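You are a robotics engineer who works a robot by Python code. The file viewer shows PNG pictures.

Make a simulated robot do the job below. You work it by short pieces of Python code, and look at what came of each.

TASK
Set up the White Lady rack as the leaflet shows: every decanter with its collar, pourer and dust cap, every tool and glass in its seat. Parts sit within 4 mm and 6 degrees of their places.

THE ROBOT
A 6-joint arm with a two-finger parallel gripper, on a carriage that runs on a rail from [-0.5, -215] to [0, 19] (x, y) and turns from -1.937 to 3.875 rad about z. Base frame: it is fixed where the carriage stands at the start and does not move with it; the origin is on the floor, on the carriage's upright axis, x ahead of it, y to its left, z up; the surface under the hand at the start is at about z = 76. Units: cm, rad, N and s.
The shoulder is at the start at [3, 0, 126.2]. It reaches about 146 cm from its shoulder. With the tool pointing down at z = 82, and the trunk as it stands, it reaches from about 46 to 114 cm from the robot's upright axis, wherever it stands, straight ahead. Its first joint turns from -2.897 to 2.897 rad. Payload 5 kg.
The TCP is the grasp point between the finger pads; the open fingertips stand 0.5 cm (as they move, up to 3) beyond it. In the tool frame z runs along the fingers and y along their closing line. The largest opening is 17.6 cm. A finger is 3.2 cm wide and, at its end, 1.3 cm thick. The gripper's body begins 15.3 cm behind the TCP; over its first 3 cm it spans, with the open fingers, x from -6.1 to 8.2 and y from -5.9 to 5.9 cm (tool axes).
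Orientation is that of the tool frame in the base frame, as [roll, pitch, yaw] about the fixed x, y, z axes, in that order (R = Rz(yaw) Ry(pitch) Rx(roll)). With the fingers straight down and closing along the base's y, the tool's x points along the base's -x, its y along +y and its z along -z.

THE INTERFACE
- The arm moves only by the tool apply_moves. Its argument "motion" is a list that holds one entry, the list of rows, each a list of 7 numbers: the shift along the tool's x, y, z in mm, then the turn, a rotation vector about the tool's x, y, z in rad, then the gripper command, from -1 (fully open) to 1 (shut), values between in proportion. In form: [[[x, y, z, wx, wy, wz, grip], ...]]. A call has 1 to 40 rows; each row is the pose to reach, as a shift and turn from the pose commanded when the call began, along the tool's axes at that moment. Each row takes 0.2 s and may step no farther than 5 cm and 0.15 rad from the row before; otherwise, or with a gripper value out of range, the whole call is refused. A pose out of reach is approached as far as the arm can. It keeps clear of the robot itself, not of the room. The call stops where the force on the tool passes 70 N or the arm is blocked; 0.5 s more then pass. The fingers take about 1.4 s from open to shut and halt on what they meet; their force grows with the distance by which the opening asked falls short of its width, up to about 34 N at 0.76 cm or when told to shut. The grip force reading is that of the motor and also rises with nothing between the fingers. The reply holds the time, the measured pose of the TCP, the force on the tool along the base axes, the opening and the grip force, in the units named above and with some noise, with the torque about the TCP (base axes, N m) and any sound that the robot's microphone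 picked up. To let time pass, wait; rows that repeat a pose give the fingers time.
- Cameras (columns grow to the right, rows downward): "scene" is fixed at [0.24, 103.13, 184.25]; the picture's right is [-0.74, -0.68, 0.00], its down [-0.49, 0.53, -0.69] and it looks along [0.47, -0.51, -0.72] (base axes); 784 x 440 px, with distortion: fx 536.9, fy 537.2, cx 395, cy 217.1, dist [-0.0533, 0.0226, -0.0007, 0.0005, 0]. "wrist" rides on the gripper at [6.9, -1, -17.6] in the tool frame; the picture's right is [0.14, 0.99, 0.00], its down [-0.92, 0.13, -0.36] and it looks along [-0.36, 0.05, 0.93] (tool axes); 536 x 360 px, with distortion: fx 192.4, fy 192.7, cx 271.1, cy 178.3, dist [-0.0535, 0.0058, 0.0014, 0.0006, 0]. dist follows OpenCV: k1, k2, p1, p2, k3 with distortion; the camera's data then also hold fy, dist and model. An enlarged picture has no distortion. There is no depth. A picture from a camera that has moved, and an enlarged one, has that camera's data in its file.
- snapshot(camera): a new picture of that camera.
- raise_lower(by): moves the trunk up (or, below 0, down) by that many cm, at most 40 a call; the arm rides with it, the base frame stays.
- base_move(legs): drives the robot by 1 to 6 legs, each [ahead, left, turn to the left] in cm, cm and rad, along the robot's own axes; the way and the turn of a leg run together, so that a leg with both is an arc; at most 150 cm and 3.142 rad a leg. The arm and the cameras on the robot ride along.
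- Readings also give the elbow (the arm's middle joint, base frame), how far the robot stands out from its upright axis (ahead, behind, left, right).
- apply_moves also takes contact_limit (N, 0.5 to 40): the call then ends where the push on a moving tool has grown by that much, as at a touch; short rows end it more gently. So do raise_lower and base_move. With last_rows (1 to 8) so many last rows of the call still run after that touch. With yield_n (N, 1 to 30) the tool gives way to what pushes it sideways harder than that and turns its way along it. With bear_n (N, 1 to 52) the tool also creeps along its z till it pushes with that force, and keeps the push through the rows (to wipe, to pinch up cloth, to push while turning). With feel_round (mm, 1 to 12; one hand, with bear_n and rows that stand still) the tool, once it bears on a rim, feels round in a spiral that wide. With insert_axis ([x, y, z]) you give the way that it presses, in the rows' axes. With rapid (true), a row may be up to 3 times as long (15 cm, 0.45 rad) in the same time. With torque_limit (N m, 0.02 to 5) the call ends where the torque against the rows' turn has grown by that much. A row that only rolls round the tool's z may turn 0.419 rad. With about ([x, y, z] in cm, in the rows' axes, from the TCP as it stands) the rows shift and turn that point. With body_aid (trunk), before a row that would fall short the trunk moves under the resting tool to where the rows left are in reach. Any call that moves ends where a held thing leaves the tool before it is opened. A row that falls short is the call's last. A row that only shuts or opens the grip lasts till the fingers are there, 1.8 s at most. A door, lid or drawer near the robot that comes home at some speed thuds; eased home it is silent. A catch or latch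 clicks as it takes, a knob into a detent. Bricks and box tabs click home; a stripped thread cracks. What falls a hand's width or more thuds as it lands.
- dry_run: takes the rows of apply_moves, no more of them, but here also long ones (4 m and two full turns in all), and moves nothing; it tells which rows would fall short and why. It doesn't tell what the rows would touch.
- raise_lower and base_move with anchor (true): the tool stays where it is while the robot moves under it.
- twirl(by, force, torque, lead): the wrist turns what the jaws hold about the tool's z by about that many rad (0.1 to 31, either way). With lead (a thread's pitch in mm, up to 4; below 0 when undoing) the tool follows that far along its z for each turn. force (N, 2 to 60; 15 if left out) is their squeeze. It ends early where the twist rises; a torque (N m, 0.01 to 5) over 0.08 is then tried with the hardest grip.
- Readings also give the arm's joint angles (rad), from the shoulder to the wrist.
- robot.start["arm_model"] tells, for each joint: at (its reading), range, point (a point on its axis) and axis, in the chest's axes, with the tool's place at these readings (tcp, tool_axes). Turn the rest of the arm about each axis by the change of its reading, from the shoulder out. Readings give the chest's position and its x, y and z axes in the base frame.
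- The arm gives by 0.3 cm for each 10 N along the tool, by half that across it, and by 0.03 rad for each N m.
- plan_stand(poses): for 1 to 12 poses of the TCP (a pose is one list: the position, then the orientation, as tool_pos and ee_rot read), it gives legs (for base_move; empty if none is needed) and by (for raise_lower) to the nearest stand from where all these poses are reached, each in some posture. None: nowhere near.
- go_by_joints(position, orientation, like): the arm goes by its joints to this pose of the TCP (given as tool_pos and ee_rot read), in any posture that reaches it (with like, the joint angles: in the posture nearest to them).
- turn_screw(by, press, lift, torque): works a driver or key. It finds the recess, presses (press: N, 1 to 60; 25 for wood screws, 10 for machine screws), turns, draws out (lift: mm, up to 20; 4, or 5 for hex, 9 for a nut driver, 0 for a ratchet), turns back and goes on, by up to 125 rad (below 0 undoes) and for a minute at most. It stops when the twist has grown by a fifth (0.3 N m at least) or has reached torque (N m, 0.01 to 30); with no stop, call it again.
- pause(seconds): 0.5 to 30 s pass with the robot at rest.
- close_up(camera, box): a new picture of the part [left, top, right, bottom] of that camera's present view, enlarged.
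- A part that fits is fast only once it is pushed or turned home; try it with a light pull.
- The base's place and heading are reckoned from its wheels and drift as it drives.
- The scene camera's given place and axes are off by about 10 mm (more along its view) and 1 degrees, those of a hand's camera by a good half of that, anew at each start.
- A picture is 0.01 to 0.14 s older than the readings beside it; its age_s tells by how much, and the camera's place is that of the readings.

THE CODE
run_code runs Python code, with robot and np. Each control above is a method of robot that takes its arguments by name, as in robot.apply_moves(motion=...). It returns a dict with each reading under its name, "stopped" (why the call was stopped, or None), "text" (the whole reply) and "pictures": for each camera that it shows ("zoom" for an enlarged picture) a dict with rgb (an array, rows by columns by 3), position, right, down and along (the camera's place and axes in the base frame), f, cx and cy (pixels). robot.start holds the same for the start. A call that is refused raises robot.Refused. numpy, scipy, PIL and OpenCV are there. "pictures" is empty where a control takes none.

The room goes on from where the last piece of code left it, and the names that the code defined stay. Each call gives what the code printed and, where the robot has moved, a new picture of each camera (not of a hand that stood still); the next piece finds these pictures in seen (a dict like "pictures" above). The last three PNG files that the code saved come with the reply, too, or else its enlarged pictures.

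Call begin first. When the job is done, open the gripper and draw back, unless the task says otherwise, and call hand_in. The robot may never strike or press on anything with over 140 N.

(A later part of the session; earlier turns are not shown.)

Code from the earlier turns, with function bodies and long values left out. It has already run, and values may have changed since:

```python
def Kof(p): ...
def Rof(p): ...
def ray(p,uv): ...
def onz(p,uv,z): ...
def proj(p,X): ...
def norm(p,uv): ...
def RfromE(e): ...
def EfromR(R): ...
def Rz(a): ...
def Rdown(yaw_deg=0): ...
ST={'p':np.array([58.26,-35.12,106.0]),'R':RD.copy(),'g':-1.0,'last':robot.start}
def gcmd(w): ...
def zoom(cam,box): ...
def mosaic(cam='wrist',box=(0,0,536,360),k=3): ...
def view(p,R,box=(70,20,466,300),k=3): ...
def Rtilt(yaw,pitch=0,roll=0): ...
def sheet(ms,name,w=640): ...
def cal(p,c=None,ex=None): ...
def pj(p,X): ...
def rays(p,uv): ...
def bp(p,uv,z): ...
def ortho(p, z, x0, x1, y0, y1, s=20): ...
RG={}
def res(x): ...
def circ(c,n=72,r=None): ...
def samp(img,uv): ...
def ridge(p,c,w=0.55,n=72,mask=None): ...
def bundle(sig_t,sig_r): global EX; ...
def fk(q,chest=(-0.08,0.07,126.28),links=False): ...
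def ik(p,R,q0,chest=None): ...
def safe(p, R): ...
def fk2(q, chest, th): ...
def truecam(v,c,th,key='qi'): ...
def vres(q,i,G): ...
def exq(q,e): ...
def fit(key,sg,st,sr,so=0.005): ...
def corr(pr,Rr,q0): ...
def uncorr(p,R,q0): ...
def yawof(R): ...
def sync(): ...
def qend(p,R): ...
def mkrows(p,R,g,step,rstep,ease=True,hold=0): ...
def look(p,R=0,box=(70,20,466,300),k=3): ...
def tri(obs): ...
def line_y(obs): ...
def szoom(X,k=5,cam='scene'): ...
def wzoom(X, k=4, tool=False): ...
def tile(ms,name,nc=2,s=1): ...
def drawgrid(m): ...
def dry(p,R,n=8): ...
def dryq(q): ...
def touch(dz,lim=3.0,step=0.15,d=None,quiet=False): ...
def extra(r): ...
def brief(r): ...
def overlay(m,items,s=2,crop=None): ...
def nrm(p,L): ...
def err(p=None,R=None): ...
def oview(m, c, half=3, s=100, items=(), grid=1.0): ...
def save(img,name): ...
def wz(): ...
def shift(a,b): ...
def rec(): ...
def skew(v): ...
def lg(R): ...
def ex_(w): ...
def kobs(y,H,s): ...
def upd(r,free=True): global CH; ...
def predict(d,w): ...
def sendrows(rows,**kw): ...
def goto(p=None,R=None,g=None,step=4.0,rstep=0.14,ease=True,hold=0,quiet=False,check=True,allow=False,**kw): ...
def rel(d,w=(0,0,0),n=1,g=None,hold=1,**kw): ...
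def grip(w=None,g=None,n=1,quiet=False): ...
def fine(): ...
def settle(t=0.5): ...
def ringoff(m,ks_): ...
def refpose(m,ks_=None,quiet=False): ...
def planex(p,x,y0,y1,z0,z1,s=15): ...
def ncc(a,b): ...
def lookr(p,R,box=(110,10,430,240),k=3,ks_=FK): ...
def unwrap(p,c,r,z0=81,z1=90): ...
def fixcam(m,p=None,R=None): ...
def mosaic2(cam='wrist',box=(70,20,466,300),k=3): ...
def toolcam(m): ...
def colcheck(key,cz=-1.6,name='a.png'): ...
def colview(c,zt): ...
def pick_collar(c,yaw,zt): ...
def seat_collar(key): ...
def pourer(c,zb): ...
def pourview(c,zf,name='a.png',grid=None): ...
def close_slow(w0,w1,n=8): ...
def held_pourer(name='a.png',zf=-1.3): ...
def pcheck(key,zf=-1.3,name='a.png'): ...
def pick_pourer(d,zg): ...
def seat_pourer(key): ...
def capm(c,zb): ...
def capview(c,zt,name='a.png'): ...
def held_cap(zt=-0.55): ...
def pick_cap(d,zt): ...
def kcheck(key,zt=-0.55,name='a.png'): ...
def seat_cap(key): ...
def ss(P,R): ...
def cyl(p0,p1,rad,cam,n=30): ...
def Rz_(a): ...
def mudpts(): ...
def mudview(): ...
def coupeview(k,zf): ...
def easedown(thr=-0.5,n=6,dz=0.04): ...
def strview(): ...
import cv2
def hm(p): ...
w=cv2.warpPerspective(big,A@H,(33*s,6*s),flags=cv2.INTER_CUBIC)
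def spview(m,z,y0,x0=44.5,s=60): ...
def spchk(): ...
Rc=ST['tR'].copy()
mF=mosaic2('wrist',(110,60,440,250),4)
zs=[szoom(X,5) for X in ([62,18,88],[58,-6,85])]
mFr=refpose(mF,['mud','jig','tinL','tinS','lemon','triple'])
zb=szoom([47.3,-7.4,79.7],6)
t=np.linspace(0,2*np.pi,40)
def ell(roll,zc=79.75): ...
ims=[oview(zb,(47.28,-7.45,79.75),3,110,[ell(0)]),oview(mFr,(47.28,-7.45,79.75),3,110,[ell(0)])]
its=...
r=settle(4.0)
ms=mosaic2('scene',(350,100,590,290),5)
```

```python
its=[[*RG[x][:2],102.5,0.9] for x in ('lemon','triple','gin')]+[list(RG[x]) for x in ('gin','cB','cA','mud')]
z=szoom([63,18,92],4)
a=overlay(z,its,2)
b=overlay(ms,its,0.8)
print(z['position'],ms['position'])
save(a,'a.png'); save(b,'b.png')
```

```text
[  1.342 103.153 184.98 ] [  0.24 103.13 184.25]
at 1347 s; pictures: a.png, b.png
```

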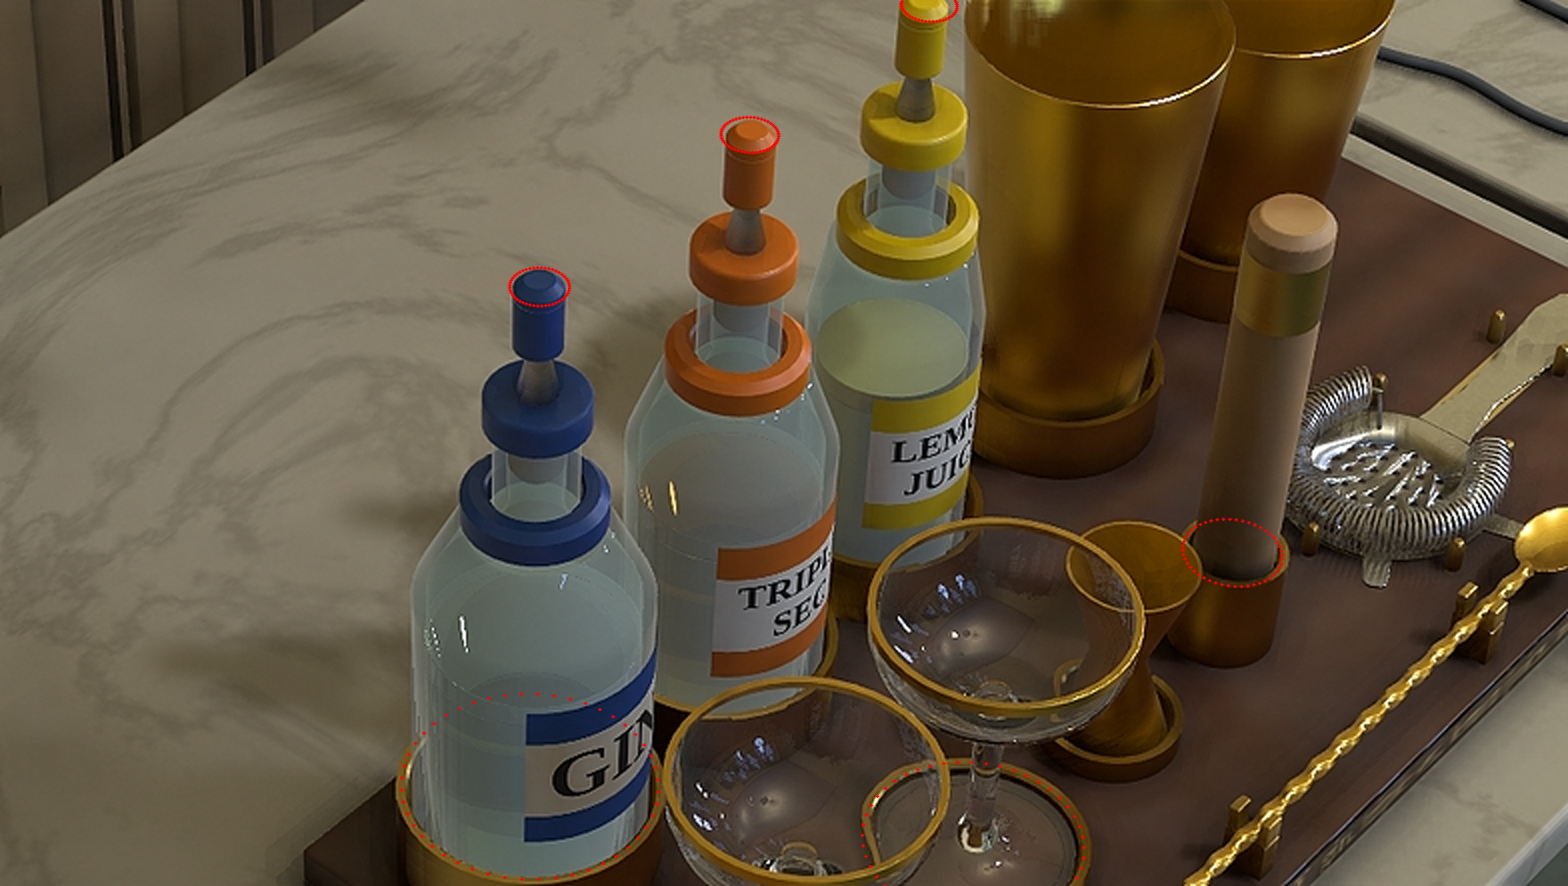

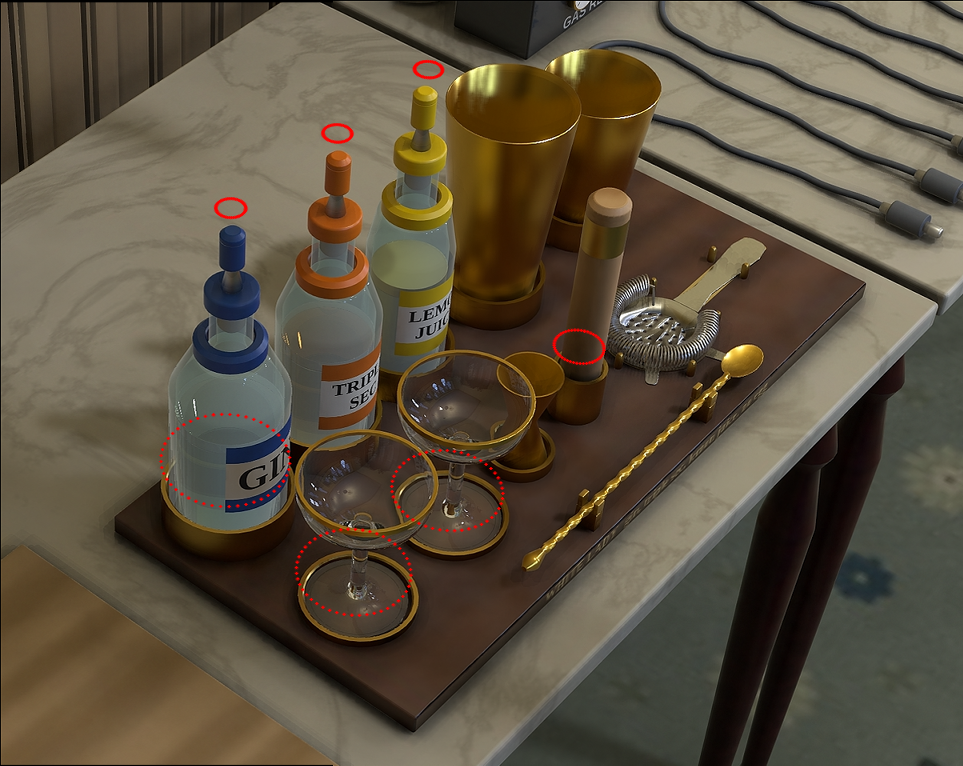

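Request:
hand_in()

```text
Handed in.
```

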